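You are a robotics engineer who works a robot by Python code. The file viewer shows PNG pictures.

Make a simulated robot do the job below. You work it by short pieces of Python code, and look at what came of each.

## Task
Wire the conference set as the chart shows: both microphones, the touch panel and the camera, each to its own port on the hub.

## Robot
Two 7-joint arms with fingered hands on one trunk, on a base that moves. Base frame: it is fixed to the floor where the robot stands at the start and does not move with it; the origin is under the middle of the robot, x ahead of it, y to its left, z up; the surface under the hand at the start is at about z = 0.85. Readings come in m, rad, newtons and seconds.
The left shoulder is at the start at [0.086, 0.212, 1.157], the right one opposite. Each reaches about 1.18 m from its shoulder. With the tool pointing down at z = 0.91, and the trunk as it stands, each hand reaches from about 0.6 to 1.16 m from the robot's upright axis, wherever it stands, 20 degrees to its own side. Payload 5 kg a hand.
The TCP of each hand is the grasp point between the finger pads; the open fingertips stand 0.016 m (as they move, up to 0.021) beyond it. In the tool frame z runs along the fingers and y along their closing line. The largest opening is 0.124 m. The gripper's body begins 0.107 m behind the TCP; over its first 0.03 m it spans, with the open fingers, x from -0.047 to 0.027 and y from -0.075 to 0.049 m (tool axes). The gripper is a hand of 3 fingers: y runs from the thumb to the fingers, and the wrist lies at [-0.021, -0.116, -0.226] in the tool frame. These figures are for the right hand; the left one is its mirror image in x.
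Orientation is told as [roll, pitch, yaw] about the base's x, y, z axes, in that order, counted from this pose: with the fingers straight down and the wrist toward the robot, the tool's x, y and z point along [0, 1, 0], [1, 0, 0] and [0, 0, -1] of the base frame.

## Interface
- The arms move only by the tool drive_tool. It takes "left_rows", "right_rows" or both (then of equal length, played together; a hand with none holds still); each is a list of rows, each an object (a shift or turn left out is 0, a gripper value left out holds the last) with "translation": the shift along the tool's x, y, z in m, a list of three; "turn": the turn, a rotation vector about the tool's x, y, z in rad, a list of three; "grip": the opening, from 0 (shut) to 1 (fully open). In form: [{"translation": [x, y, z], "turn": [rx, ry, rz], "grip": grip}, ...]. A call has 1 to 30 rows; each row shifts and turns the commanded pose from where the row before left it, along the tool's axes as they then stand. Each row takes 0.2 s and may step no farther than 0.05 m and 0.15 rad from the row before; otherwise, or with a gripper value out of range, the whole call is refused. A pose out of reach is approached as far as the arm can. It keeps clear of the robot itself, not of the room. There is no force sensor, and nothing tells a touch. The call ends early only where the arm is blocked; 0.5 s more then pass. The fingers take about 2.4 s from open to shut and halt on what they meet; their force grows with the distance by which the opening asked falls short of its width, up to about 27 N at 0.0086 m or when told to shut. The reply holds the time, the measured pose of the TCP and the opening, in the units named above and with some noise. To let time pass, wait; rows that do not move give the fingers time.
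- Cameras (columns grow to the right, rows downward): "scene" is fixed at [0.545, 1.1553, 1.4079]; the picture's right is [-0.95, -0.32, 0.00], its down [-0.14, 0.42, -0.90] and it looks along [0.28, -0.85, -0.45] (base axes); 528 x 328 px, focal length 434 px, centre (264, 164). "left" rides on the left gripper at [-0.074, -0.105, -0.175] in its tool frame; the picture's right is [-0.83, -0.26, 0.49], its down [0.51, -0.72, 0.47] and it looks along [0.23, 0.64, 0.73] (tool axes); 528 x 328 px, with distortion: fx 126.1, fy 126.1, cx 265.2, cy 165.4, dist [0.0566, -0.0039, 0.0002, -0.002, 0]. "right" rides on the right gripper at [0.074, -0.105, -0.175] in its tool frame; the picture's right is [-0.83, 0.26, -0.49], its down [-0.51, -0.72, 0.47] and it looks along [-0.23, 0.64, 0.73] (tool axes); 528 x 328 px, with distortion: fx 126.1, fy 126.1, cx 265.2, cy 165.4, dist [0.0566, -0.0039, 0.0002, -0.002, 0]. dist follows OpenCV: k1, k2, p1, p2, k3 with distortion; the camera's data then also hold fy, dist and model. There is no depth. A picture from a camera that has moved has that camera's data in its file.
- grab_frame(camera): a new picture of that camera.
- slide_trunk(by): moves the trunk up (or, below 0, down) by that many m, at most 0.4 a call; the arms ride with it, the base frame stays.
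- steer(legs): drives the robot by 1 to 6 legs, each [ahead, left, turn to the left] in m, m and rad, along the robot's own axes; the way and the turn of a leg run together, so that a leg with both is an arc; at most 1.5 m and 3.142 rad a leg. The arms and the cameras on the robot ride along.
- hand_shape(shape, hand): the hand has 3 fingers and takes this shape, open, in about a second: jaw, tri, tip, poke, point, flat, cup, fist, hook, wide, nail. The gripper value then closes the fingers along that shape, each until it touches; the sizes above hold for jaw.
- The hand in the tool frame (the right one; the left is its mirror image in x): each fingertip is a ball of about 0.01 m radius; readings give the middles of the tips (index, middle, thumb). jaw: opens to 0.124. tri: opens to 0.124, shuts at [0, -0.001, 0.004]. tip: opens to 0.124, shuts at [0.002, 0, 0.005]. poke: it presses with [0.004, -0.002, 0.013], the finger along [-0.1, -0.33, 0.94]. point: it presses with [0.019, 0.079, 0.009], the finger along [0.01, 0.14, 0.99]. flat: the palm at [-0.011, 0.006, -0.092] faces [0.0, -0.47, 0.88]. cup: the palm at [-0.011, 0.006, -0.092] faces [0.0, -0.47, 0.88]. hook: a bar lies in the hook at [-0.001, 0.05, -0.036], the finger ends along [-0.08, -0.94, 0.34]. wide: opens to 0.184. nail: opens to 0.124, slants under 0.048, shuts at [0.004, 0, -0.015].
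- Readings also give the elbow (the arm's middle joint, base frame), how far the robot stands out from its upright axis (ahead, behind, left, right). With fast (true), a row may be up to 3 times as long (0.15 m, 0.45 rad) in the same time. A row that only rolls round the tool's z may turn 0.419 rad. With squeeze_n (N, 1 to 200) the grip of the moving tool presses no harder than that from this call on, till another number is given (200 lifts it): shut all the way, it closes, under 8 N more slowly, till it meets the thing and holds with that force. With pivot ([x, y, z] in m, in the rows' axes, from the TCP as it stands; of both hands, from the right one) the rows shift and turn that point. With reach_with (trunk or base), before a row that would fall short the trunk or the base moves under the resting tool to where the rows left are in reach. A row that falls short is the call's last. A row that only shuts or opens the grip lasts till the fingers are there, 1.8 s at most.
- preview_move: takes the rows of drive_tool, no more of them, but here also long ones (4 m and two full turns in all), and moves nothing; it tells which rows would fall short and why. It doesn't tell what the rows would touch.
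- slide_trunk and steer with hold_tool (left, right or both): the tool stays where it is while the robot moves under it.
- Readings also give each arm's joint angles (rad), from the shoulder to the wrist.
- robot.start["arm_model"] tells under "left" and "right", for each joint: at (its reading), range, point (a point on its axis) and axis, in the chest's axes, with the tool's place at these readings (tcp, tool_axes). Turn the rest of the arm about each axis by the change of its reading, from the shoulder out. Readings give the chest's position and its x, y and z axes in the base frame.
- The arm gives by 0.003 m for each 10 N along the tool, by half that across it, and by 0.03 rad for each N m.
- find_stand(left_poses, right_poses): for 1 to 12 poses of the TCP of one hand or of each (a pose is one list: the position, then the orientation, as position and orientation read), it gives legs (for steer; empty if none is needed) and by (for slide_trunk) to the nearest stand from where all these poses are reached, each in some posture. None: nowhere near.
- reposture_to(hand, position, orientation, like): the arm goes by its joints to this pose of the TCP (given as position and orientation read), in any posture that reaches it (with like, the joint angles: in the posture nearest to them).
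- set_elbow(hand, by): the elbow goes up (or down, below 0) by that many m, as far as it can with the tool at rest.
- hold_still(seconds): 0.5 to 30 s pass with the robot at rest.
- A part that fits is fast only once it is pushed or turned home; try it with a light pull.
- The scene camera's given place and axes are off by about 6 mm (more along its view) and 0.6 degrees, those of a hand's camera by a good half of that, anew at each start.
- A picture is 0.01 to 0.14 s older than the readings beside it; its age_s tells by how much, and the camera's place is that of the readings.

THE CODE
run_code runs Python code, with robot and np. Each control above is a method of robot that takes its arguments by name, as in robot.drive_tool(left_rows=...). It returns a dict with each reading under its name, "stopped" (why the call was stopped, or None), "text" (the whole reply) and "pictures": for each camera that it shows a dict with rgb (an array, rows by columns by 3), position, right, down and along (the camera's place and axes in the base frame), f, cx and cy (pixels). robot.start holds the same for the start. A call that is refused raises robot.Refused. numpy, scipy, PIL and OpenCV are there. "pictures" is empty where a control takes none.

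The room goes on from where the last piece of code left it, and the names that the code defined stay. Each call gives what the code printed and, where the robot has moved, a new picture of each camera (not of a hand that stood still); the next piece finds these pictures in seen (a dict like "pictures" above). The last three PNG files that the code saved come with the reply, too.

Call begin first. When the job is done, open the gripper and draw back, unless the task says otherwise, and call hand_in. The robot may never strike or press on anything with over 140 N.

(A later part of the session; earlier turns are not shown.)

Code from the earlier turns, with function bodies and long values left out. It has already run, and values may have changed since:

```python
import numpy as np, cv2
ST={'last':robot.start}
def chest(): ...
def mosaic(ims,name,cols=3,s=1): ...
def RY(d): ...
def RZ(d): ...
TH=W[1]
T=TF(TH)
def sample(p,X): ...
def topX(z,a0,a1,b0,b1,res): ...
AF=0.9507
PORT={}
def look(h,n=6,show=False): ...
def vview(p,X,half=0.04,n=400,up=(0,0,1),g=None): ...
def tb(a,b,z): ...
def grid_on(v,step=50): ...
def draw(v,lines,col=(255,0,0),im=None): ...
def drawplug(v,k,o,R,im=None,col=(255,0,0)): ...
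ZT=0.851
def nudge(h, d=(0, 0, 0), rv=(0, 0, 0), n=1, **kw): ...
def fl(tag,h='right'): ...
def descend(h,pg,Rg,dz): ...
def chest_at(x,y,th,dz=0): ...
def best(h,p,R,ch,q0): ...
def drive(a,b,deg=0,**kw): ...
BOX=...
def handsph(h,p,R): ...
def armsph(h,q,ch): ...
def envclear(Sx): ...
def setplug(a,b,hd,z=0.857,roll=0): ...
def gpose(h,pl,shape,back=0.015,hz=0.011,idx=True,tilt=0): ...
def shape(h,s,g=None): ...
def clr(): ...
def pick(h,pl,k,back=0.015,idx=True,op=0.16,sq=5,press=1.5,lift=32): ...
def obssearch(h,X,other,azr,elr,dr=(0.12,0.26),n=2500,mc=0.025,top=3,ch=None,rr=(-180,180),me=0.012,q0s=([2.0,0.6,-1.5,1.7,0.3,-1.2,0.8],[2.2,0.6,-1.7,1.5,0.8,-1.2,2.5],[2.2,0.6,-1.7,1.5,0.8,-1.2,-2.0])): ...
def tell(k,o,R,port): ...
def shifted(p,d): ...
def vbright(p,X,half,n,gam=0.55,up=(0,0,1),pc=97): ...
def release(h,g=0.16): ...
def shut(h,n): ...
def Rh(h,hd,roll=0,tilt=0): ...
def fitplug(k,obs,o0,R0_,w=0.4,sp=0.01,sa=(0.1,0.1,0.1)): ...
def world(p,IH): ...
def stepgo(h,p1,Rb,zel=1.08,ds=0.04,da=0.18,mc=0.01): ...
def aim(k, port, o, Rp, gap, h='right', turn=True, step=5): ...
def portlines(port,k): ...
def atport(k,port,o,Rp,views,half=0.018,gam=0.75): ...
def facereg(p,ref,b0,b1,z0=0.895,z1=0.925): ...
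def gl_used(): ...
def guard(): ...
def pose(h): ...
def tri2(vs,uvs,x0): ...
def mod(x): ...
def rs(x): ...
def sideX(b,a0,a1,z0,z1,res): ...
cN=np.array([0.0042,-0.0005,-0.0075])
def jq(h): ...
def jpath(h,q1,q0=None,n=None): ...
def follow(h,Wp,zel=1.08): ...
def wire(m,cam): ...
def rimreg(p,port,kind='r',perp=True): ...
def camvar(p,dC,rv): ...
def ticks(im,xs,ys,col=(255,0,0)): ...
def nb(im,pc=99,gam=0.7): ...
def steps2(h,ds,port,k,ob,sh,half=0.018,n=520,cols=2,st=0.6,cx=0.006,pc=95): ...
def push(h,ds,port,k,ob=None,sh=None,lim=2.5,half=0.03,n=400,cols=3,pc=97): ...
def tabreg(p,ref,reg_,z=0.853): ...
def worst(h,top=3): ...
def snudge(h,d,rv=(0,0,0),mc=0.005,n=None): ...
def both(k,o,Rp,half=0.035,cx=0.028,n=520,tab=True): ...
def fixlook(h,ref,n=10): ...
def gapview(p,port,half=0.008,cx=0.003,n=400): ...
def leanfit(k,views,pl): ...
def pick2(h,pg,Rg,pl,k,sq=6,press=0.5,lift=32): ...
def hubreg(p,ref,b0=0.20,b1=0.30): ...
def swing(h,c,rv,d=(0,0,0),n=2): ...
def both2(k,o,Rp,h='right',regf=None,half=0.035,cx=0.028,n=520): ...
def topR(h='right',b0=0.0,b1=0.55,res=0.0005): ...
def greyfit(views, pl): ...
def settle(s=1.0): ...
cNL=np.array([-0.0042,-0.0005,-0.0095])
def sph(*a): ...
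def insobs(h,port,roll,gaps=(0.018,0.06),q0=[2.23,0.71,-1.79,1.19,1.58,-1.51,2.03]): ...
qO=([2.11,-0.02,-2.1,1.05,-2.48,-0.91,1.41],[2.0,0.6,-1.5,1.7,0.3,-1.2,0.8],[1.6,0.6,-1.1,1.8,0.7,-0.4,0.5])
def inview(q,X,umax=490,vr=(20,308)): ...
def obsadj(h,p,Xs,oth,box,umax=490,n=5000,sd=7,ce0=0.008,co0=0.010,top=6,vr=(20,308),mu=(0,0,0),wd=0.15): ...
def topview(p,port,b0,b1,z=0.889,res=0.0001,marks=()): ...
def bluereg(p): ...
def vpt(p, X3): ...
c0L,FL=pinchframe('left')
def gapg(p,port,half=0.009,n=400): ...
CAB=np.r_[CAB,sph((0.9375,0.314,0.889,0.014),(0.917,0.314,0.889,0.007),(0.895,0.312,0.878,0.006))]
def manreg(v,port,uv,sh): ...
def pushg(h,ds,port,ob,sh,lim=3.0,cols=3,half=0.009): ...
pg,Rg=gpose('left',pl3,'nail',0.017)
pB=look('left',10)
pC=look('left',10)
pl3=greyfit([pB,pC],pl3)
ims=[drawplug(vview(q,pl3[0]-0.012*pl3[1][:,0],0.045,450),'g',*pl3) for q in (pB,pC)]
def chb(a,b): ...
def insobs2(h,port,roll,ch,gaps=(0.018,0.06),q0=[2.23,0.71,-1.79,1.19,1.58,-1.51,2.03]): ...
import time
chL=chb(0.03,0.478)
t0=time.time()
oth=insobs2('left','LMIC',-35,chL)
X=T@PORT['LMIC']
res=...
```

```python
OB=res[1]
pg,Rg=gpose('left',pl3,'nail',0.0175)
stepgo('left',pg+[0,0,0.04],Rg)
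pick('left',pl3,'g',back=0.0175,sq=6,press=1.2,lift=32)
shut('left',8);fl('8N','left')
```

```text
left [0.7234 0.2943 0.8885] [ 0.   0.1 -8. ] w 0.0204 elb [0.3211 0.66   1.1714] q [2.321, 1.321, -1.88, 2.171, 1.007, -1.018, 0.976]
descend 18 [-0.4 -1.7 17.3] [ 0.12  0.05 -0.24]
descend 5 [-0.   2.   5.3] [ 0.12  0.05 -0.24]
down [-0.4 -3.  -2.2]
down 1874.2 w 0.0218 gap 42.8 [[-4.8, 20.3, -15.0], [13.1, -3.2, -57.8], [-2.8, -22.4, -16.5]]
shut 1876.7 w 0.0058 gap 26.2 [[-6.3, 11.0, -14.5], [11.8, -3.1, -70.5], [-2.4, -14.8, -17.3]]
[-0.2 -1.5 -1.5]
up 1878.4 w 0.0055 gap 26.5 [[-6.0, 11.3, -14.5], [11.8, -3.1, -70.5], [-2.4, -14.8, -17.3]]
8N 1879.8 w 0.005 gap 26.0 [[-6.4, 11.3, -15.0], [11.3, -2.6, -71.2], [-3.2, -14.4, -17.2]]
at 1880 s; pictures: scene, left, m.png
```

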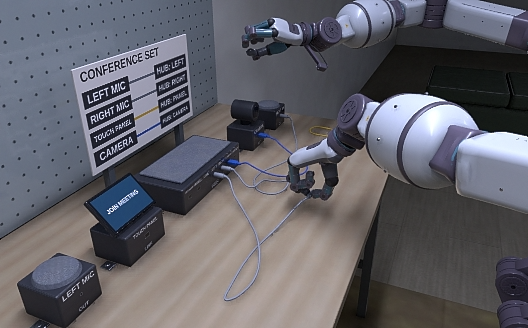

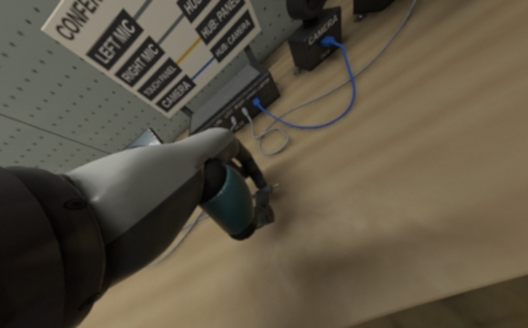

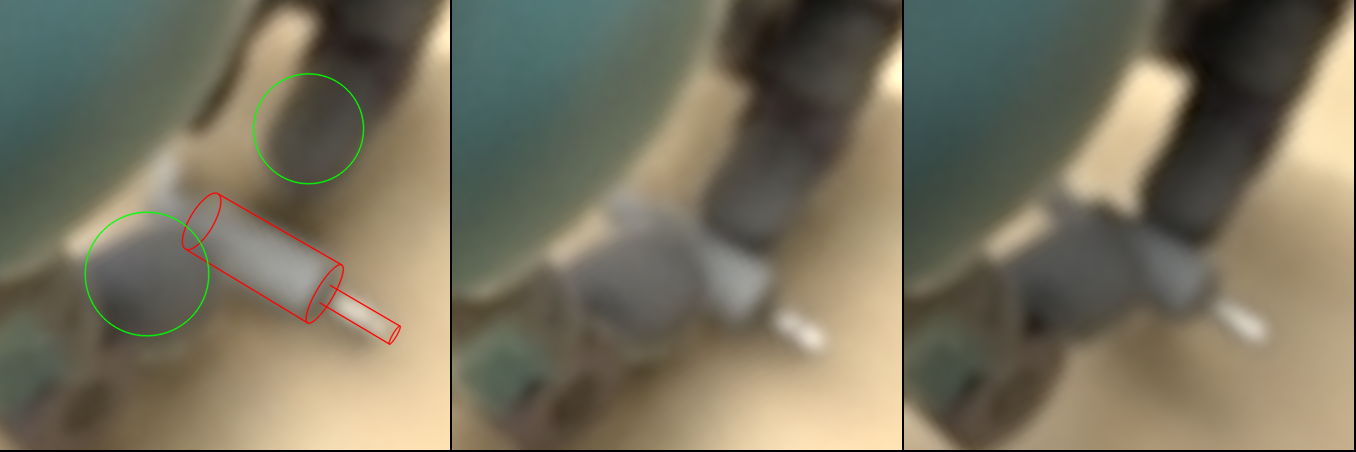

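```python
p,R=pose('left');stepgo('left',p+T@[0,0.01,0.06],R,ds=0.025)
Rn=Rh('left',0,-20);print(stepgo('left',tb(0.70,0.36,0.945),Rn,ds=0.025,da=0.13));fl('turned','left');clr()
drive(0.03,0.25);fl('driven','left');clr()
```

```text
left [0.7247 0.3015 0.9362] [ 0.1  0.1 -8.6] w 0.005 elb [0.3168 0.6656 1.1855] q [2.304, 1.339, -1.778, 2.162, 1.094, -1.073, 0.895]
left [0.7286 0.2997 0.9432] [-0.1 20.  85.7] w 0.0039 elb [0.416  0.6054 1.1967] q [2.182, 1.093, -1.627, 1.948, 1.405, -1.787, 2.417]
True
turned 1894.5 w 0.0039 gap 25.9 [[-6.0, 11.6, -14.3], [11.3, -2.6, -71.2], [-3.0, -14.0, -16.3]]
clear env L 0.073/0.242 R 0.127/0.185  LR 0.204
base [ 0.0278  0.2475 -0.5643] [0.1135, 0.239, 1.192]
driven 1898.6 w 0.0039 gap 25.9 [[-6.0, 11.6, -14.3], [11.3, -2.6, -71.2], [-3.0, -14.0, -16.3]]
clear env L 0.074/0.243 R 0.124/0.189  LR 0.205
at 1899 s; pictures: scene, right, left
```

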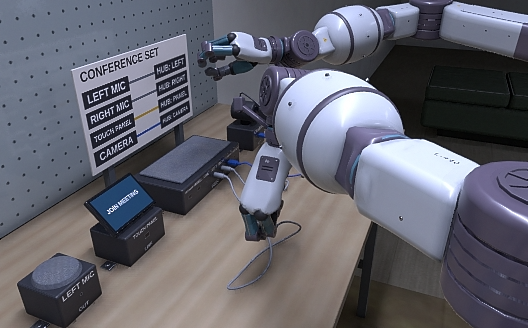

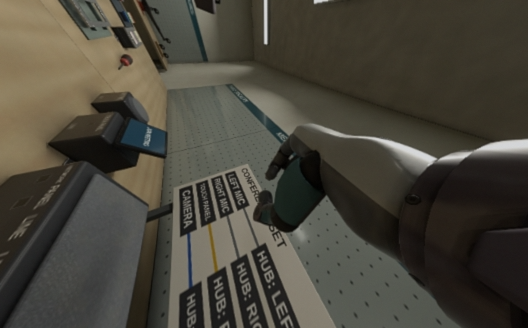

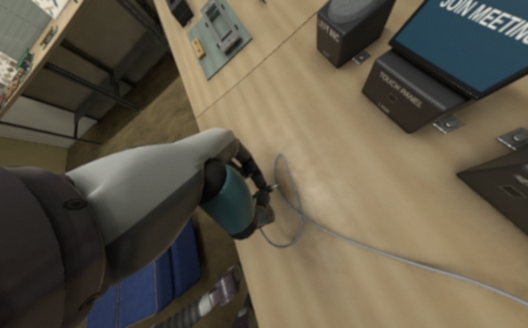

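```python
pA=look('left',8);print(pA['position']@T)
ims=[]
for z in (0.0,0.3):
    Xt=topX(z,-0.6,1.0,0.0,1.9,0.0035);im=nb(sample(pA,Xt),80,0.6)
    ims.append(ticks(im,[(1.9-b)/0.0035 for b in (0.25,0.5,0.75,1.0,1.25,1.5)],[(1.0-a)/0.0035 for a in (0.55,0.25,0,-0.25)]))
mosaic(ims,'m.png',2)
im=nb(pA['rgbf'][170:328,40:300],85,0.6);mosaic([im],'m2.png',1,s=4)
```

```text
[0.7763 0.5498 1.1386]
at 1899 s; pictures: m.png, m2.png
```

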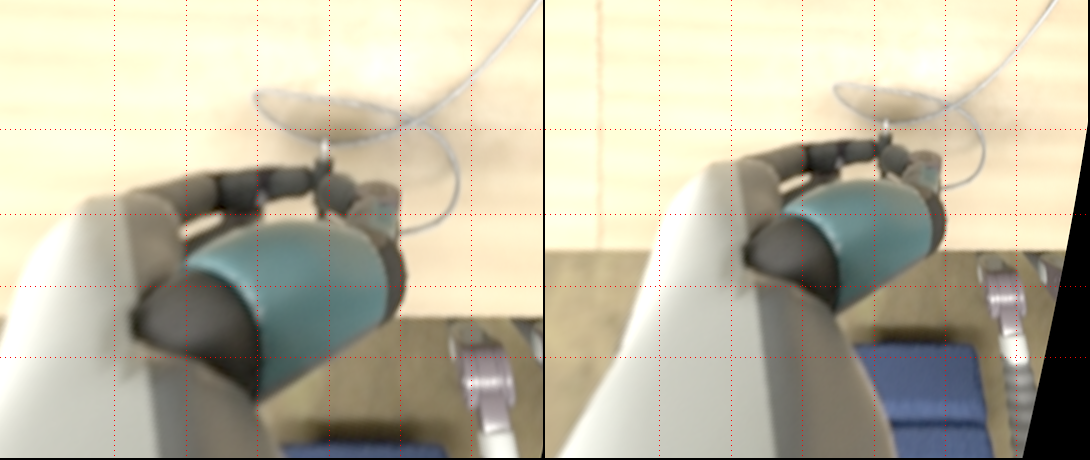

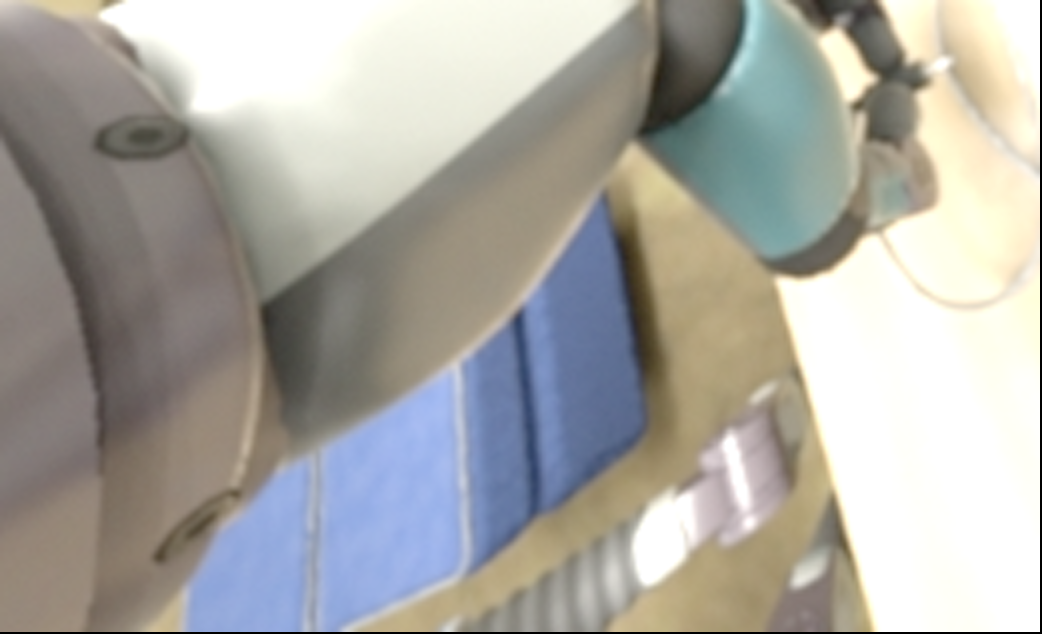

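```python
drive(0.03,0.478);fl('driven','left');clr()
Rn=Rh('left',0,-35);print(cNL)
pn=T@(PORT['LMIC']+[-0.16,0,0.03])-Rn@cNL
stepgo('left',pn,Rn,ds=0.025,da=0.13);fl('mid','left')
pn=T@(PORT['LMIC']+[-0.07,0,0.005])-Rn@cNL
stepgo('left',pn,Rn,ds=0.025,da=0.13);fl('front','left');clr()
```

```text
base [ 0.0301  0.4811 -0.6788] [0.1356, 0.4716, 1.1919]
driven 1902.4 w 0.0041 gap 25.9 [[-6.0, 11.6, -14.3], [11.3, -2.6, -71.2], [-3.0, -14.0, -16.3]]
clear env L 0.074/0.243 R 0.123/0.215  LR 0.205
[-0.0042 -0.0005 -0.0095]
left [0.8521 0.7404 0.9101] [ 0.1 34.9 85.4] w 0.0045 elb [0.4816 1.0463 1.1552] q [2.107, 1.04, -1.529, 1.686, 1.531, -1.613, 2.225]
mid 1906.8 w 0.0045 gap 25.9 [[-6.0, 11.6, -14.3], [11.3, -2.6, -71.2], [-3.0, -14.0, -16.3]]
left [0.9403 0.7315 0.8847] [ 0.1 34.9 85.2] w 0.0044 elb [0.5371 0.9927 1.1438] q [2.066, 0.873, -1.524, 1.389, 1.499, -1.58, 2.096]
front 1911.0 w 0.0044 gap 25.9 [[-6.0, 11.6, -14.3], [11.3, -2.6, -71.2], [-3.0, -14.0, -16.3]]
clear env L 0.014/0.123 R 0.123/0.214  LR 0.206
at 1911 s; pictures: scene, right, left
```

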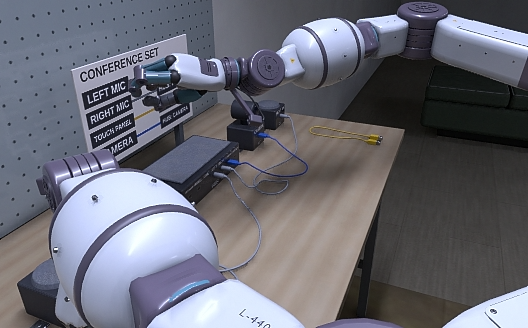

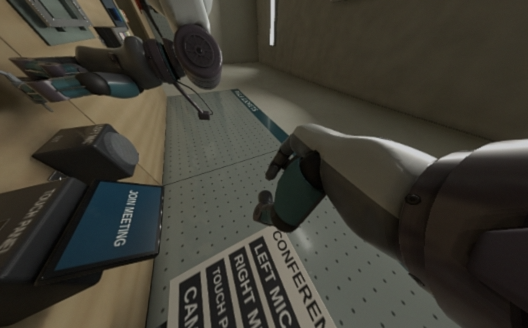

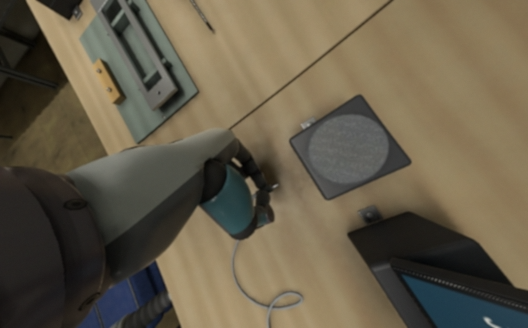

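```python
pO,RO,qOb=OB
for off in ([-0.05,-0.25,0.14],[-0.08,-0.3,0.16],[-0.03,-0.25,0.2]):
    pS=pO+T@off;e,mg,qS,el=best('right',pS,RO,chest(),qOb);print(off,'%.4f %.2f'%(e,mg),qS.round(2),el.round(2))
    Wp,cs=jpath('right',qS)
print(jq('right'))
```

```text
[-0.05, -0.25, 0.14] 0.0000 0.36 [ 2.46  0.52 -2.2   1.7  -2.5  -0.9   1.34] [0.53 0.01 1.28]
jpath n 7 min hand/arm/other/|q6| [0.126 0.18  0.145 0.356]
[-0.08, -0.3, 0.16] 0.0000 0.31 [ 2.52  0.64 -2.21  1.81 -2.55 -0.9   1.37] [ 0.49 -0.04  1.29]
jpath n 7 min hand/arm/other/|q6| [0.131 0.2   0.181 0.355]
[-0.03, -0.25, 0.2] 0.0000 0.36 [ 2.53  0.51 -2.18  1.65 -2.51 -0.93  1.45] [0.52 0.01 1.31]
jpath n 7 min hand/arm/other/|q6| [0.124 0.216 0.152 0.36 ]
[ 2.29   0.553 -1.777  1.566 -0.918 -0.265  1.906]
at 1911 s; pictures: none, as the robot has not moved
```

```python
pS=pO+T@[-0.05,-0.25,0.14];e,mg,qS,el=best('right',pS,RO,chest(),qOb);Wp,cs=jpath('right',qS)
ok=follow('right',Wp);clr()
if ok:
    ok=stepgo('right',pO+T@[-0.04,-0.12,0.04],RO,zel=1.05);clr()
if ok:
    ok=stepgo('right',pO+T@[-0.02,-0.02,0.01],RO,zel=1.05,mc=0.008);clr();print(worst('right'))
```

```text
jpath n 7 min hand/arm/other/|q6| [0.126 0.18  0.145 0.356]
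right [0.7836 0.5597 1.1138] [-145.4   48.9  127.3] w 0.0232 elb [ 0.5251 -0.0031  1.2621] q [2.416, 0.545, -2.131, 1.695, -2.578, -0.878, 1.405]
clear env L 0.014/0.124 R 0.142/0.180  LR 0.177
right [0.8012 0.6885 1.0115] [-146.2   49.   126.2] w 0.0232 elb [0.5908 0.1077 1.1831] q [2.21, 0.298, -2.072, 1.508, -2.531, -0.787, 1.274]
clear env L 0.014/0.123 R 0.063/0.078  LR 0.093
right [0.8324 0.7867 0.9834] [-145.5   48.9  127. ] w 0.0232 elb [0.6128 0.2051 1.1487] q [2.14, 0.082, -2.063, 1.264, -2.508, -0.803, 1.306]
clear env L 0.014/0.123 R 0.035/0.050  LR 0.040
right (np.float64(0.0354), 'box', 0, 'sph', 4, [0.759, 0.764, 0.928], np.float64(0.042))
right (np.float64(0.0426), 'box', 5, 'sph', 16, [0.884, 0.661, 0.938], np.float64(0.024))
right (np.float64(0.0571), 'box', 6, 'sph', 16, [0.884, 0.661, 0.938], np.float64(0.024))
None
at 1928 s; pictures: scene, right
```

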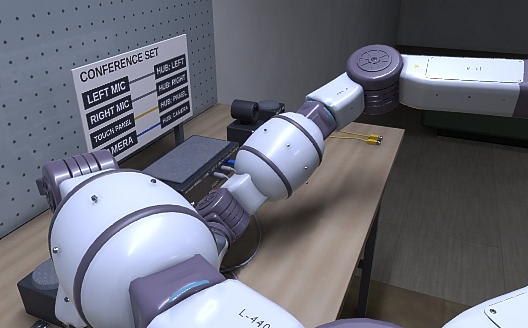

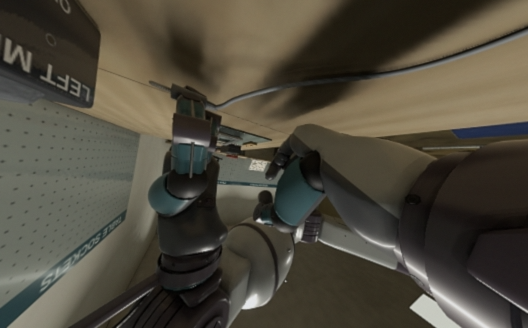

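```python
pr=look('right',8);print(pr['position']@T)
X=T@PORT['LMIC']
oth=np.r_[insobs2('left','LMIC',-35,chest(),gaps=(0.018,0.04,0.07))]
out=obsadj('right',pr,[X,X-T@[0.045,0,0.003]],oth,[(0.885,0.915),(0.69,0.735),(0.895,0.935)],umax=490,n=6000,sd=7,ce0=0.010,co0=0.012)
```

```text
[0.8719 0.6725 0.9414]
LMIC 0.0000 mg 0.53 [ 2.2   0.87 -1.74  1.39  1.61 -1.48  2.1 ] env -0.004
50
0.015 0.020 [0.898 0.699 0.922] [ 6. -1.  4.] [ 51.  26. 180.  78.] mg 0.37 arm 0.022 0.071 q6 -1.03
0.021 0.020 [0.893 0.692 0.929] [-0.  3.  4.] [ 40.  52. 165.  88.] mg 0.39 arm 0.042 0.079 q6 -0.97
0.015 0.028 [0.897 0.693 0.932] [-0. -4.  6.] [ 59.  37. 177.  86.] mg 0.36 arm 0.036 0.078 q6 -0.99
0.025 0.024 [0.886 0.691 0.929] [ 3. -1.  1.] [ 53.  34. 170.  78.] mg 0.40 arm 0.032 0.081 q6 -0.92
0.021 0.019 [0.888 0.697 0.933] [-2. -2.  1.] [ 59.  46. 174.  87.] mg 0.38 arm 0.043 0.075 q6 -0.87
0.021 0.018 [0.893 0.692 0.929] [1. 1. 2.] [ 58.  47. 174.  86.] mg 0.39 arm 0.037 0.078 q6 -0.95
at 1928 s; pictures: none, as the robot has not moved
```

```python
stepgo('right',*out[0],zel=1.03,mc=0.008);clr()
snudge('left',[25,0,-2]);settle(1.0);clr()
pr=look('right',12);pl_=look('left',12)
try:
    prr,shM=rimreg(pr,'LMIC','o')
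except Exception as e: print('err',e)
c=T@(PORT['LMIC']+[-0.022,0,0])
v1=vbright(pr,c,0.035,560,0.7,pc=97);v2=vbright(pl_,c,0.035,560,0.7,pc=97)
mosaic([grid_on(draw(v,portlines('LMIC','g'),(0,255,0))) for v in (v1,v2)],'m.png',2)
```

```text
right [0.848  0.7976 0.979 ] [-152.5   45.1  126.3] w 0.0232 elb [0.6129 0.2475 1.1128] q [2.065, -0.002, -2.051, 1.059, -2.539, -1.002, 1.304]
clear env L 0.014/0.123 R 0.012/0.021  LR 0.019
clear env L 0.012/0.111 R 0.012/0.021  LR 0.039
err 'NoneType' object is not subscriptable
at 1932 s; pictures: scene, right, left, m.png
```

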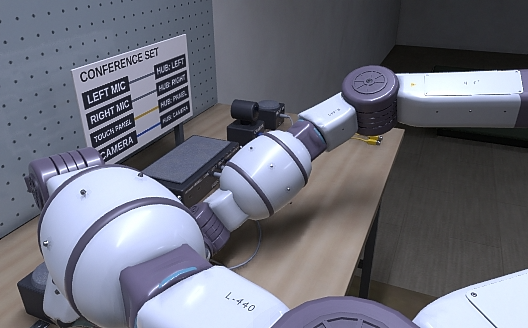

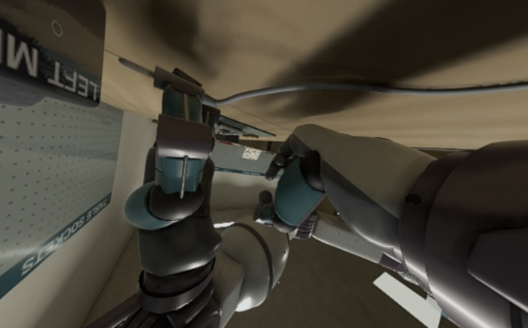

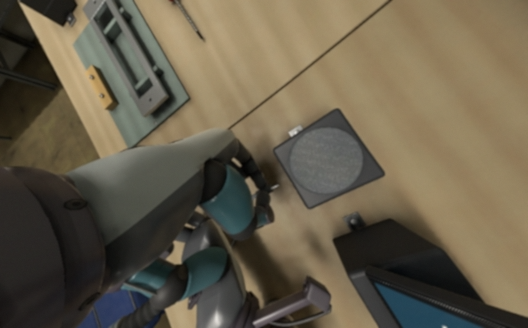

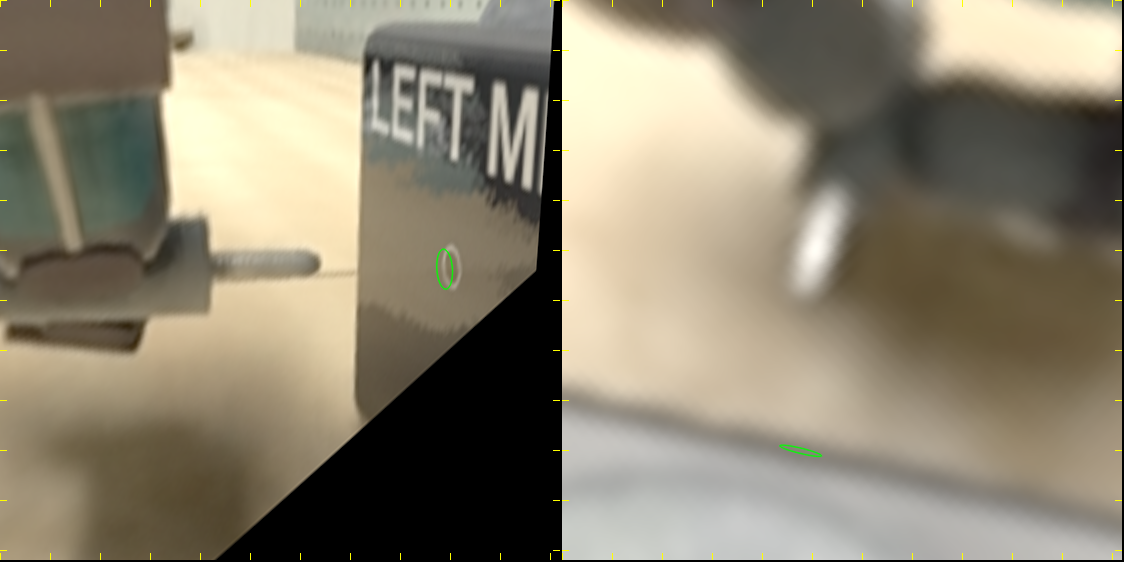

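```python
shL=manreg(v1,'LMIC',(452,267.5),[0,0,0]);print(shL)
res_=0.0002
Xt=topX(0.925,0.93,1.06,0.75,0.876,res_);im1=ticks(nb(sample(pl_,Xt),97,0.6),[(0.876-b)/res_ for b in (0.8131,0.8131-0.045,0.8131+0.045)],[(1.06-a)/res_ for a in (AF,AF+0.09)])
im2=topview(pl_,'LMIC',0.785,0.841,marks=[0.8131])
mosaic([im1,im2],'m.png',2)
```

```text
[-1.0395  0.2074 -0.1485]
at 1932 s; pictures: m.png
```

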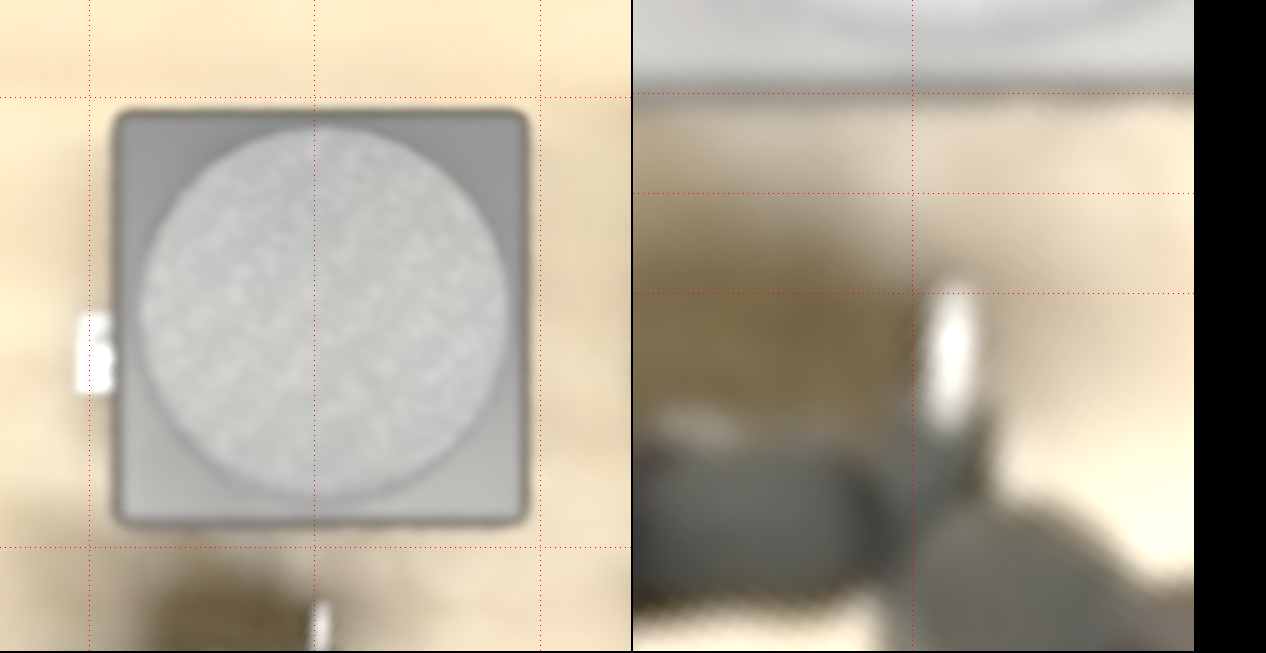

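```python
print(pl_['position']@T)
shO=np.array([-1.5,1.5,0])
v1s=dict(v1);v1s['position']=v1['position']+T@shL/1000
v2s=dict(v2);v2s['position']=v2['position']+T@shO/1000
p,R=pose('left');o0=p+R@cNL+T@[0.0175,0,0]
obs=[(v1s,(0.014,0,0),(320,262)),(v1s,(0,0,0),(208,265)),(v2s,(0.0135,0,0),(243,296)),(v2s,(0,0,0),(274,183))]
o,Rp=fitplug('g',obs,o0,T.copy());tell('g',o,Rp,'LMIC')
mosaic([grid_on(drawplug(v,'g',o,Rp)) for v in (v1s,v2s)],'m.png',2)
```

```text
[0.9744 0.8238 1.08  ]
res mm [-0.64 -0.09 -0.81 -0.3  -0.16  0.04 -0.54  1.28] shift [-3.6 -1.3  1.2] rot [-0.   2.5 -1.5]
tip-port mm [-19.23  -2.4    2.64] yaw -1.5 pitch(up) -2.5 roll -0.0
at 1932 s; pictures: m.png
```

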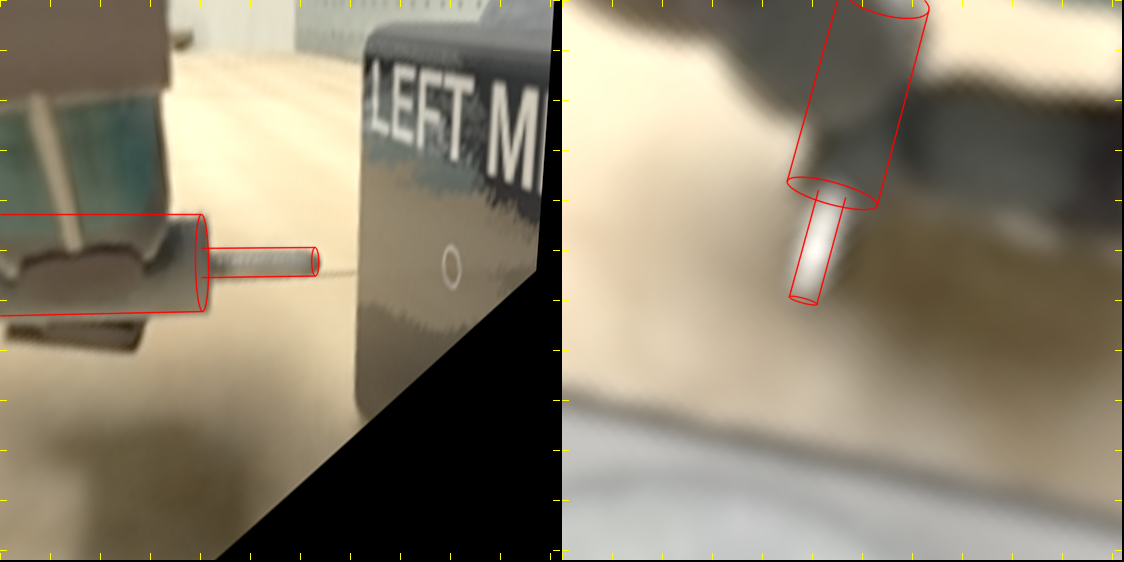

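```python
tip=o+Rp[:,0]*0.014;Rp=T@RZ(-3)@RY(2.5);o=tip-Rp[:,0]*0.014
aim('g','LMIC',o,Rp,4.5,h='left');clr()
def lookport(port,k,ob,own,shb,sho,half=0.016,cx=0.007,n=560,pc=95):
    X=T@PORT[port];pr=shifted(look(ob,12),shb);po=shifted(look(own,12),sho)
    v=vbright(pr,X-T@[cx,0,0],half,n,0.8,pc=pc);im=draw(v,portlines(port,k),(0,255,0))
    draw(v,[np.array([X+T@[0.004,0,0],X+T@[-0.02,0,0]])],(0,255,255),im)
    b=PORT[port][1];im2=topview(po,port,b-0.028,b+0.028,marks=[b])
    mosaic([grid_on(im),im2],'m.png',2);return pr,po,v
pr,po,v=lookport('LMIC','g','right','left',shL,shO)
```

```text
aim [15.4  0.7 -4. ] [-0.1 -2.5  3. ]
clear env L 0.008/0.104 R 0.012/0.021  LR 0.045
at 1935 s; pictures: scene, left, m.png
```

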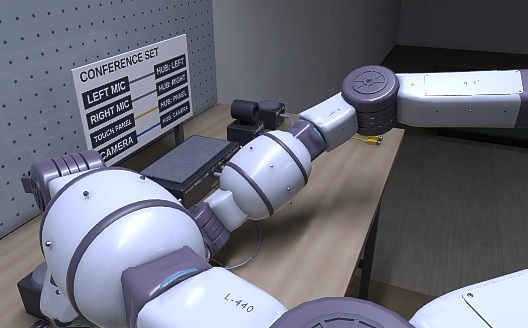

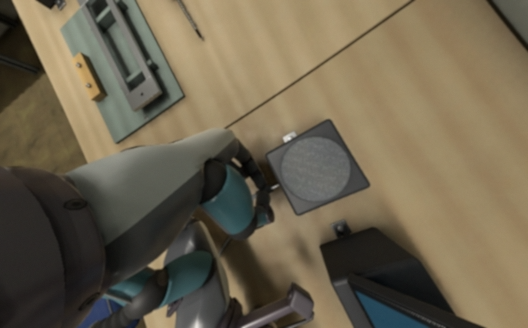

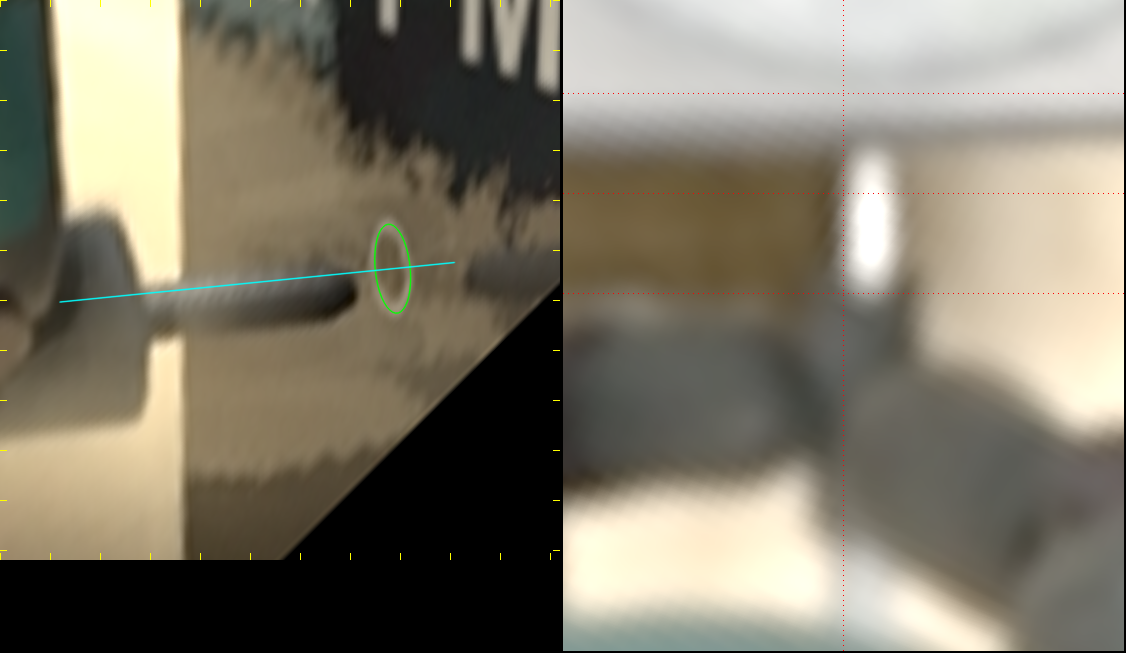

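```python
nudge('left',[1.5,2.6,0.3]);settle(1.0)
pr,po,v=lookport('LMIC','g','right','left',shL,shO)
```

```text
at 1936 s; pictures: scene, m.png
```

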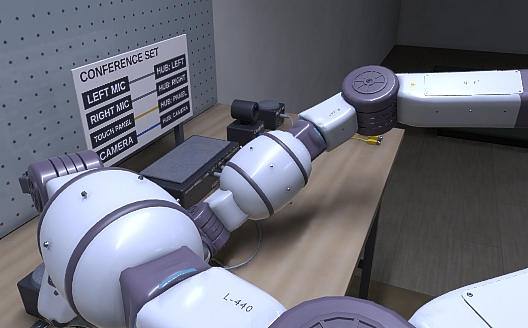

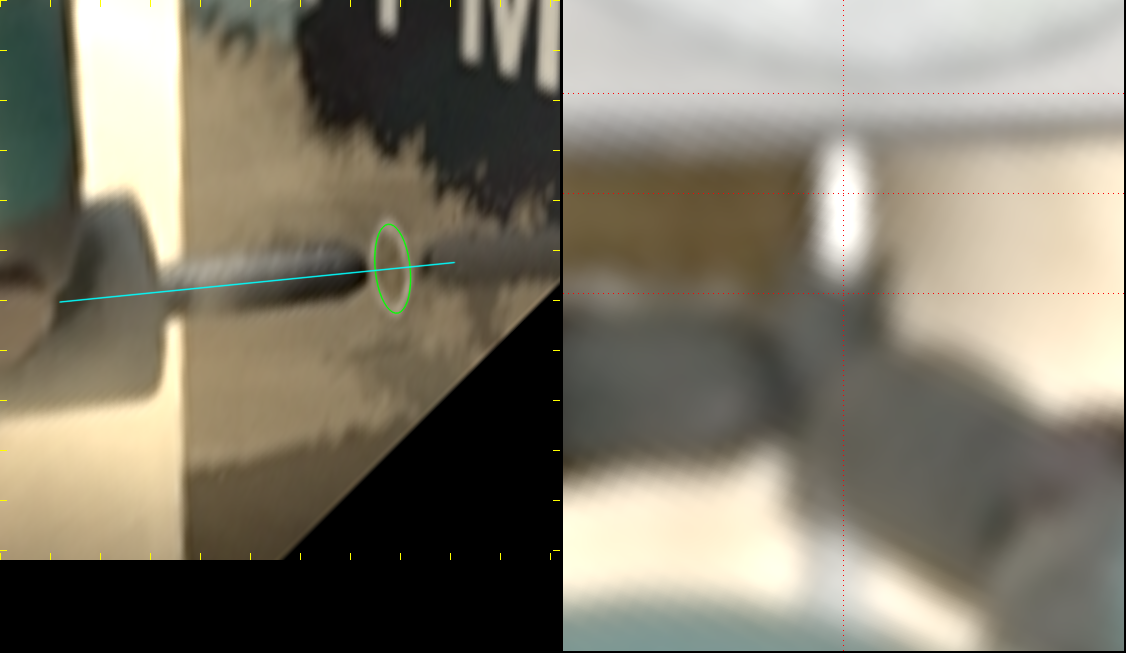

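```python
steps2('left',[[2.5,0,0],[2.5,0,0],lambda: shut('left',12),[2.5,0,0],[2.5,0,0],[2,0,0]],'LMIC','g','right',shL,half=0.016,cx=0.008,st=0.5,cols=3,n=420);clr()
```

```text
[2.5 0.  0. ] lag [ 0.3 -0.6 -1.1] w 0.0042 idx/thumb moved [[0.0, 0.0, 0.0], [0.0, 0.0, 0.0]] i-t [  3.2  19.5 -15.4]
[5. 0. 0.] lag [ 0.5  1.  -0.9] w 0.0042 idx/thumb moved [[0.0, 0.0, 0.0], [0.0, 0.0, 0.0]] i-t [  3.2  19.5 -15.4]
[5. 0. 0.] lag [0.3 0.2 0.9] w 0.0036 idx/thumb moved [[0.4, -1.0, -0.9], [0.0, 0.0, 0.0]] i-t [  3.6  18.5 -16.2]
[7.5 0.  0. ] lag [ 0.3  0.8 -0.5] w 0.0033 idx/thumb moved [[0.4, -1.0, -0.9], [0.0, 0.0, 0.0]] i-t [  3.6  18.5 -16.3]
[10.  0.  0.] lag [-1.1  2.   0.6] w 0.0033 idx/thumb moved [[0.4, -1.0, -0.9], [0.0, 0.0, 0.0]] i-t [  3.6  18.5 -16.3]
[12.  0.  0.] lag [-1.4  2.8  1.9] w 0.0032 idx/thumb moved [[0.4, -1.0, -0.9], [0.0, 0.0, 0.0]] i-t [  3.6  18.5 -16.3]
clear env L 0.000/0.103 R 0.012/0.023  LR 0.057
at 1946 s; pictures: scene, left, m.png
```

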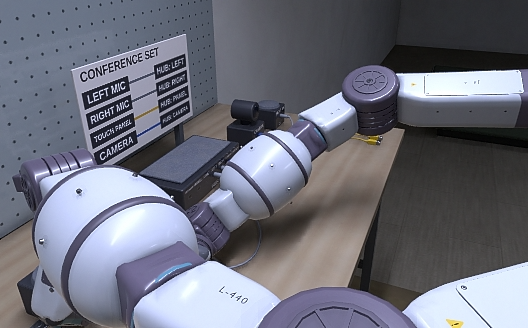

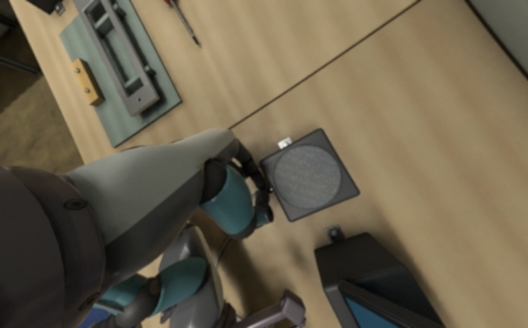

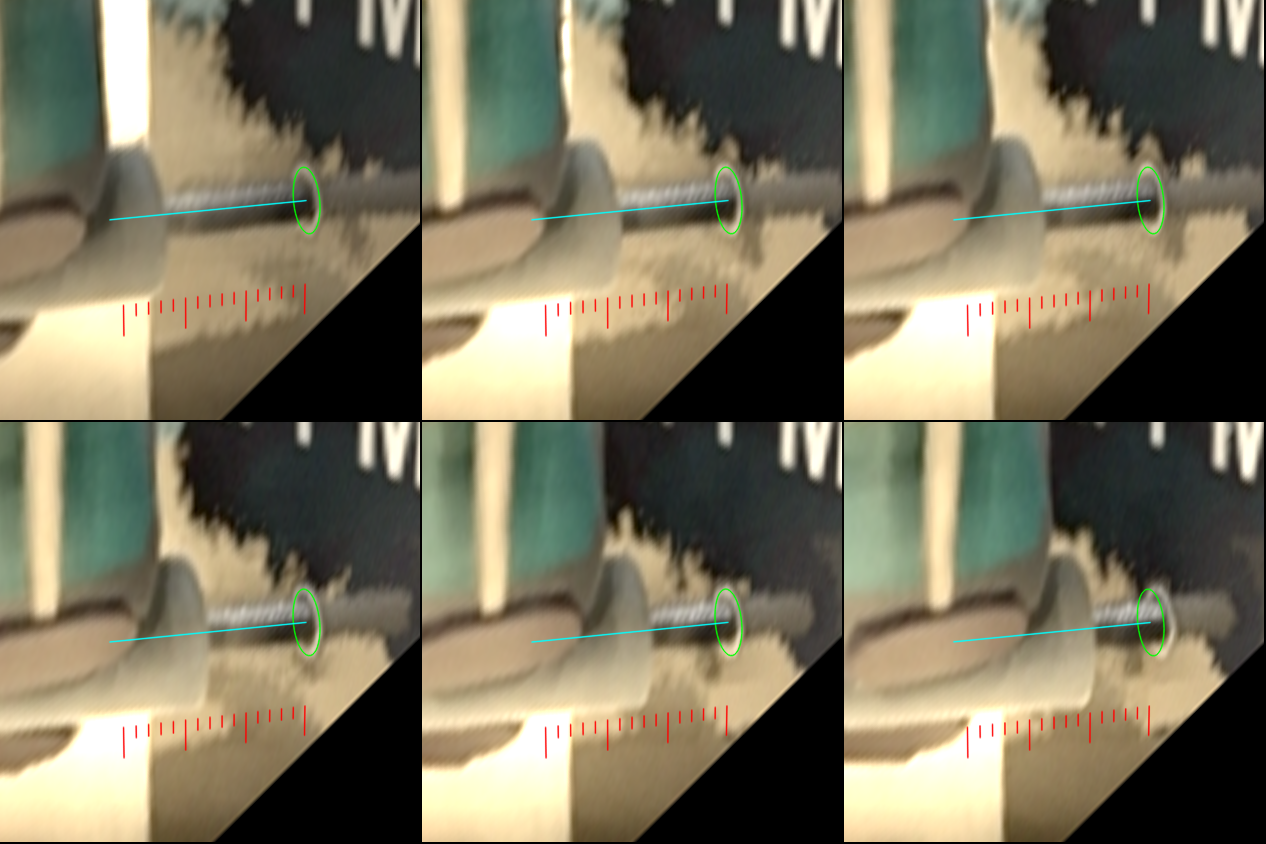

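```python
steps2('left',[[-0.5,-2,-1.8],[-1,0,0],lambda: release('left',0.19)],'LMIC','g','right',shL,half=0.016,cx=0.008,st=0.5,cols=3,n=420)
p,R=pose('left');d=(-R[:,2]*0.035)@T*1000+np.array([-3,0,0]);print(snudge('left',d,mc=-0.003));settle(0.5);clr()
snudge('left',[-12,0,0]);settle(0.5)
shape('left','tip',0.15);clr()
pr=shifted(look('right',10),shL);c=T@(PORT['LMIC']+[-0.025,0,0])
mosaic([gapg(pr,'LMIC'),grid_on(vbright(pr,c,0.04,400,0.7,pc=97)),topview(shifted(look('left',10),shO),'LMIC',0.785,0.841,marks=[0.8131],res=0.00016)],'m2.png',3)
```

```text
[-0.5 -2.  -1.8] lag [0.  0.6 0.2] w 0.0033 idx/thumb moved [[0.0, 0.0, 0.0], [0.9, -0.1, -0.6]] i-t [  2.7  18.6 -15.7]
[-1.5 -2.  -1.8] lag [ 0.8  0.3 -0.2] w 0.0034 idx/thumb moved [[0.0, 0.0, 0.0], [0.9, -0.1, -0.6]] i-t [  2.7  18.6 -15.7]
[-1.5 -2.  -1.8] lag [ 2.3 -0.9 -2.5] w 0.0251 idx/thumb moved [[-1.8, 9.3, -6.7], [0.9, -8.3, 5.5]] i-t [  1.   36.1 -28.5]
True
clear env L 0.005/0.127 R 0.012/0.022  LR 0.065
tip 1961.8 w 0.0203 gap 39.9 [[-2.5, 19.4, 5.1], [12.5, -4.0, -57.1], [-0.5, -20.4, 3.0]]
clear env L 0.016/0.133 R 0.013/0.022  LR 0.057
at 1962 s; pictures: scene, left, m.png, m2.png
```

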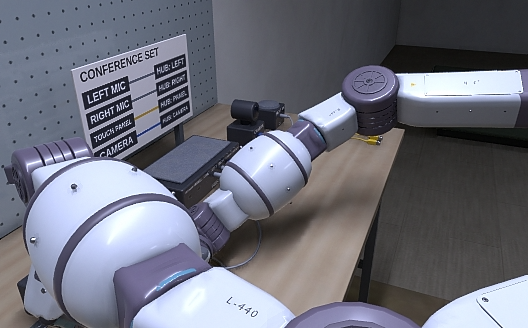

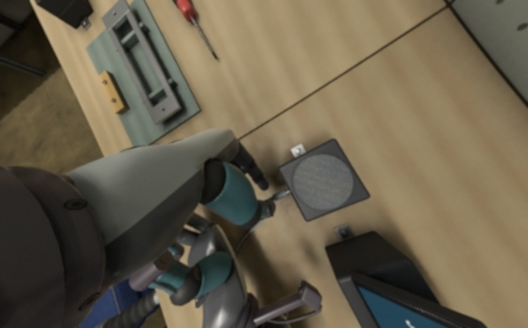

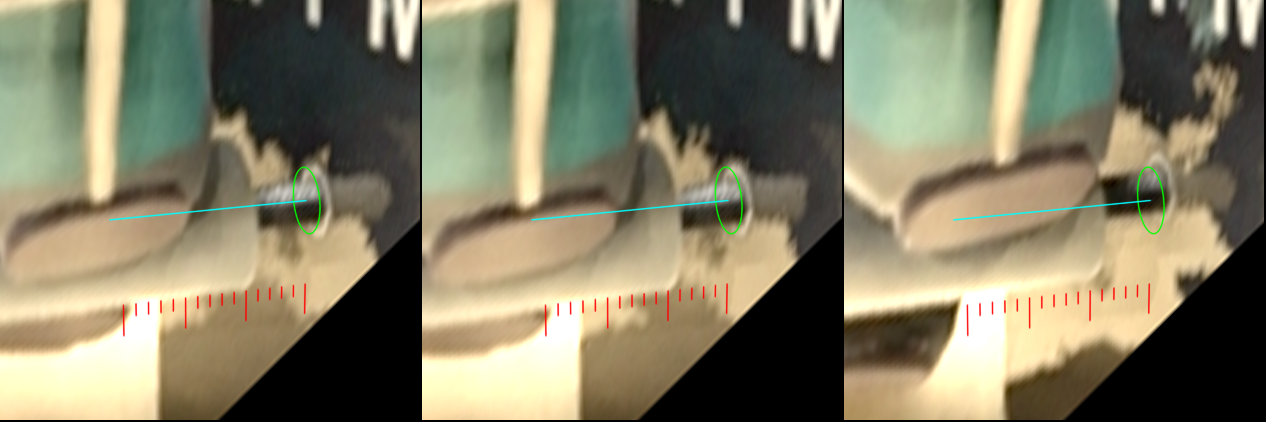

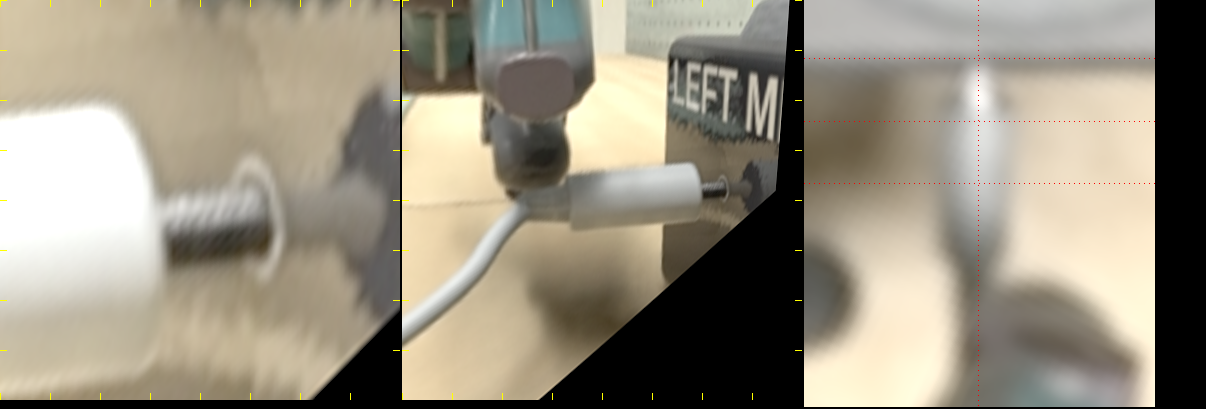

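```python
gap=0.005
Rn=Rh('left',0,-30,0)@FL.T;pn=T@(PORT['LMIC']+[-gap-0.0265-0.0085,-0.0015,0.0005])-Rn@c0L
stepgo('left',pn-Rn[:,2]*0.012,Rn,mc=0.003);clr()
descend('left',pn,Rn,0);clr()
oP=T@(PORT['LMIC']+[-gap,0,0]);RP=T.copy()
_=both2('g',oP,RP,h='left',regf=lambda p:shifted(p,shO))
```

```text
left [0.9739 0.7412 0.9056] [ 2.1 27.3 89.6] w 0.0203 elb [0.5679 0.9532 1.1513] q [2.101, 0.766, -1.524, 1.246, 1.414, -1.703, 2.105]
clear env L 0.018/0.128 R 0.013/0.022  LR 0.054
descend 0 [-0.9  0.1 -2.6] [-0.11  0.06 -0.12]
clear env L 0.019/0.116 R 0.013/0.022  LR 0.050
tips-plug [[-36.3, 15.8, -11.8], [-35.6, -18.6, 8.4]]
at 1965 s; pictures: scene, left, m.png
```

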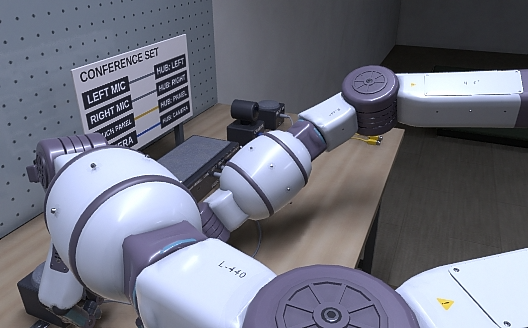

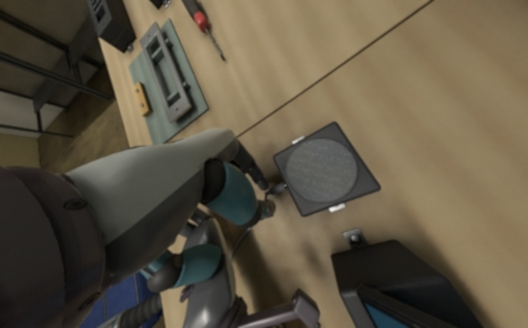

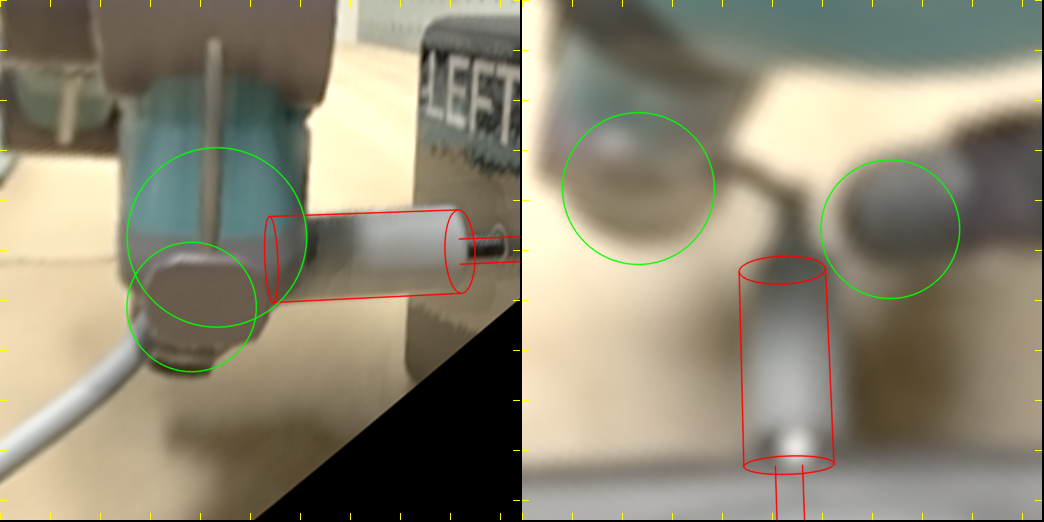

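```python
nudge('left',[0.5,1.5,1.8]);settle(0.5)
shut('left',8);fl('shut','left')
pushg('left',[[4,0,0],[3,0,0],[2.5,0,0],[2,0,0],[1.5,0,0],[1.0,0,0]],'LMIC','right',shL,lim=5.0)
```

```text
shut 1968.5 w 0.0 gap 21.8 [[-2.8, 11.2, 6.0], [12.9, -3.7, -65.6], [-0.6, -10.3, 3.4]]
[4. 0. 0.] lag [-1.7 -0.2 -0.8] w 0.0 idx/thumb moved [[0.2, 0.3, -0.4], [-2.2, 0.1, -0.9]] i-t [  3.1  18.1 -11.7]
[7. 0. 0.] lag [-3.5  0.4 -0.3] w 0.0 idx/thumb moved [[0.2, 0.3, -0.4], [-4.2, -0.9, -0.2]] i-t [  5.   19.1 -12.4]
[9.5 0.  0. ] lag [-5.1  0.4 -0.9] w 0.0 idx/thumb moved [[0.2, 0.3, -0.4], [-4.0, 0.8, 0.1]] i-t [  4.8  17.5 -12.7]
[11.5  0.   0. ] lag [-6.5  0.2 -0.8] w 0.0 idx/thumb moved [[0.2, 0.3, -0.4], [-4.4, 0.7, 0.3]] i-t [  5.2  17.6 -12.9]
[13.  0.  0.] lag [-7.1 -0.1  0.8] w 0.0 idx/thumb moved [[-0.3, 1.9, -1.2], [-4.4, 0.7, 0.3]] i-t [  4.7  19.2 -13.8]
[14.  0.  0.] lag [-4.9  0.5  0.3] w 0.0 idx/thumb moved [[-0.2, 2.8, -1.3], [-5.6, 0.4, -0.1]] i-t [  6.1  20.4 -13.4]
fingers give: stop
at 1978 s; pictures: scene, left, m.png
```

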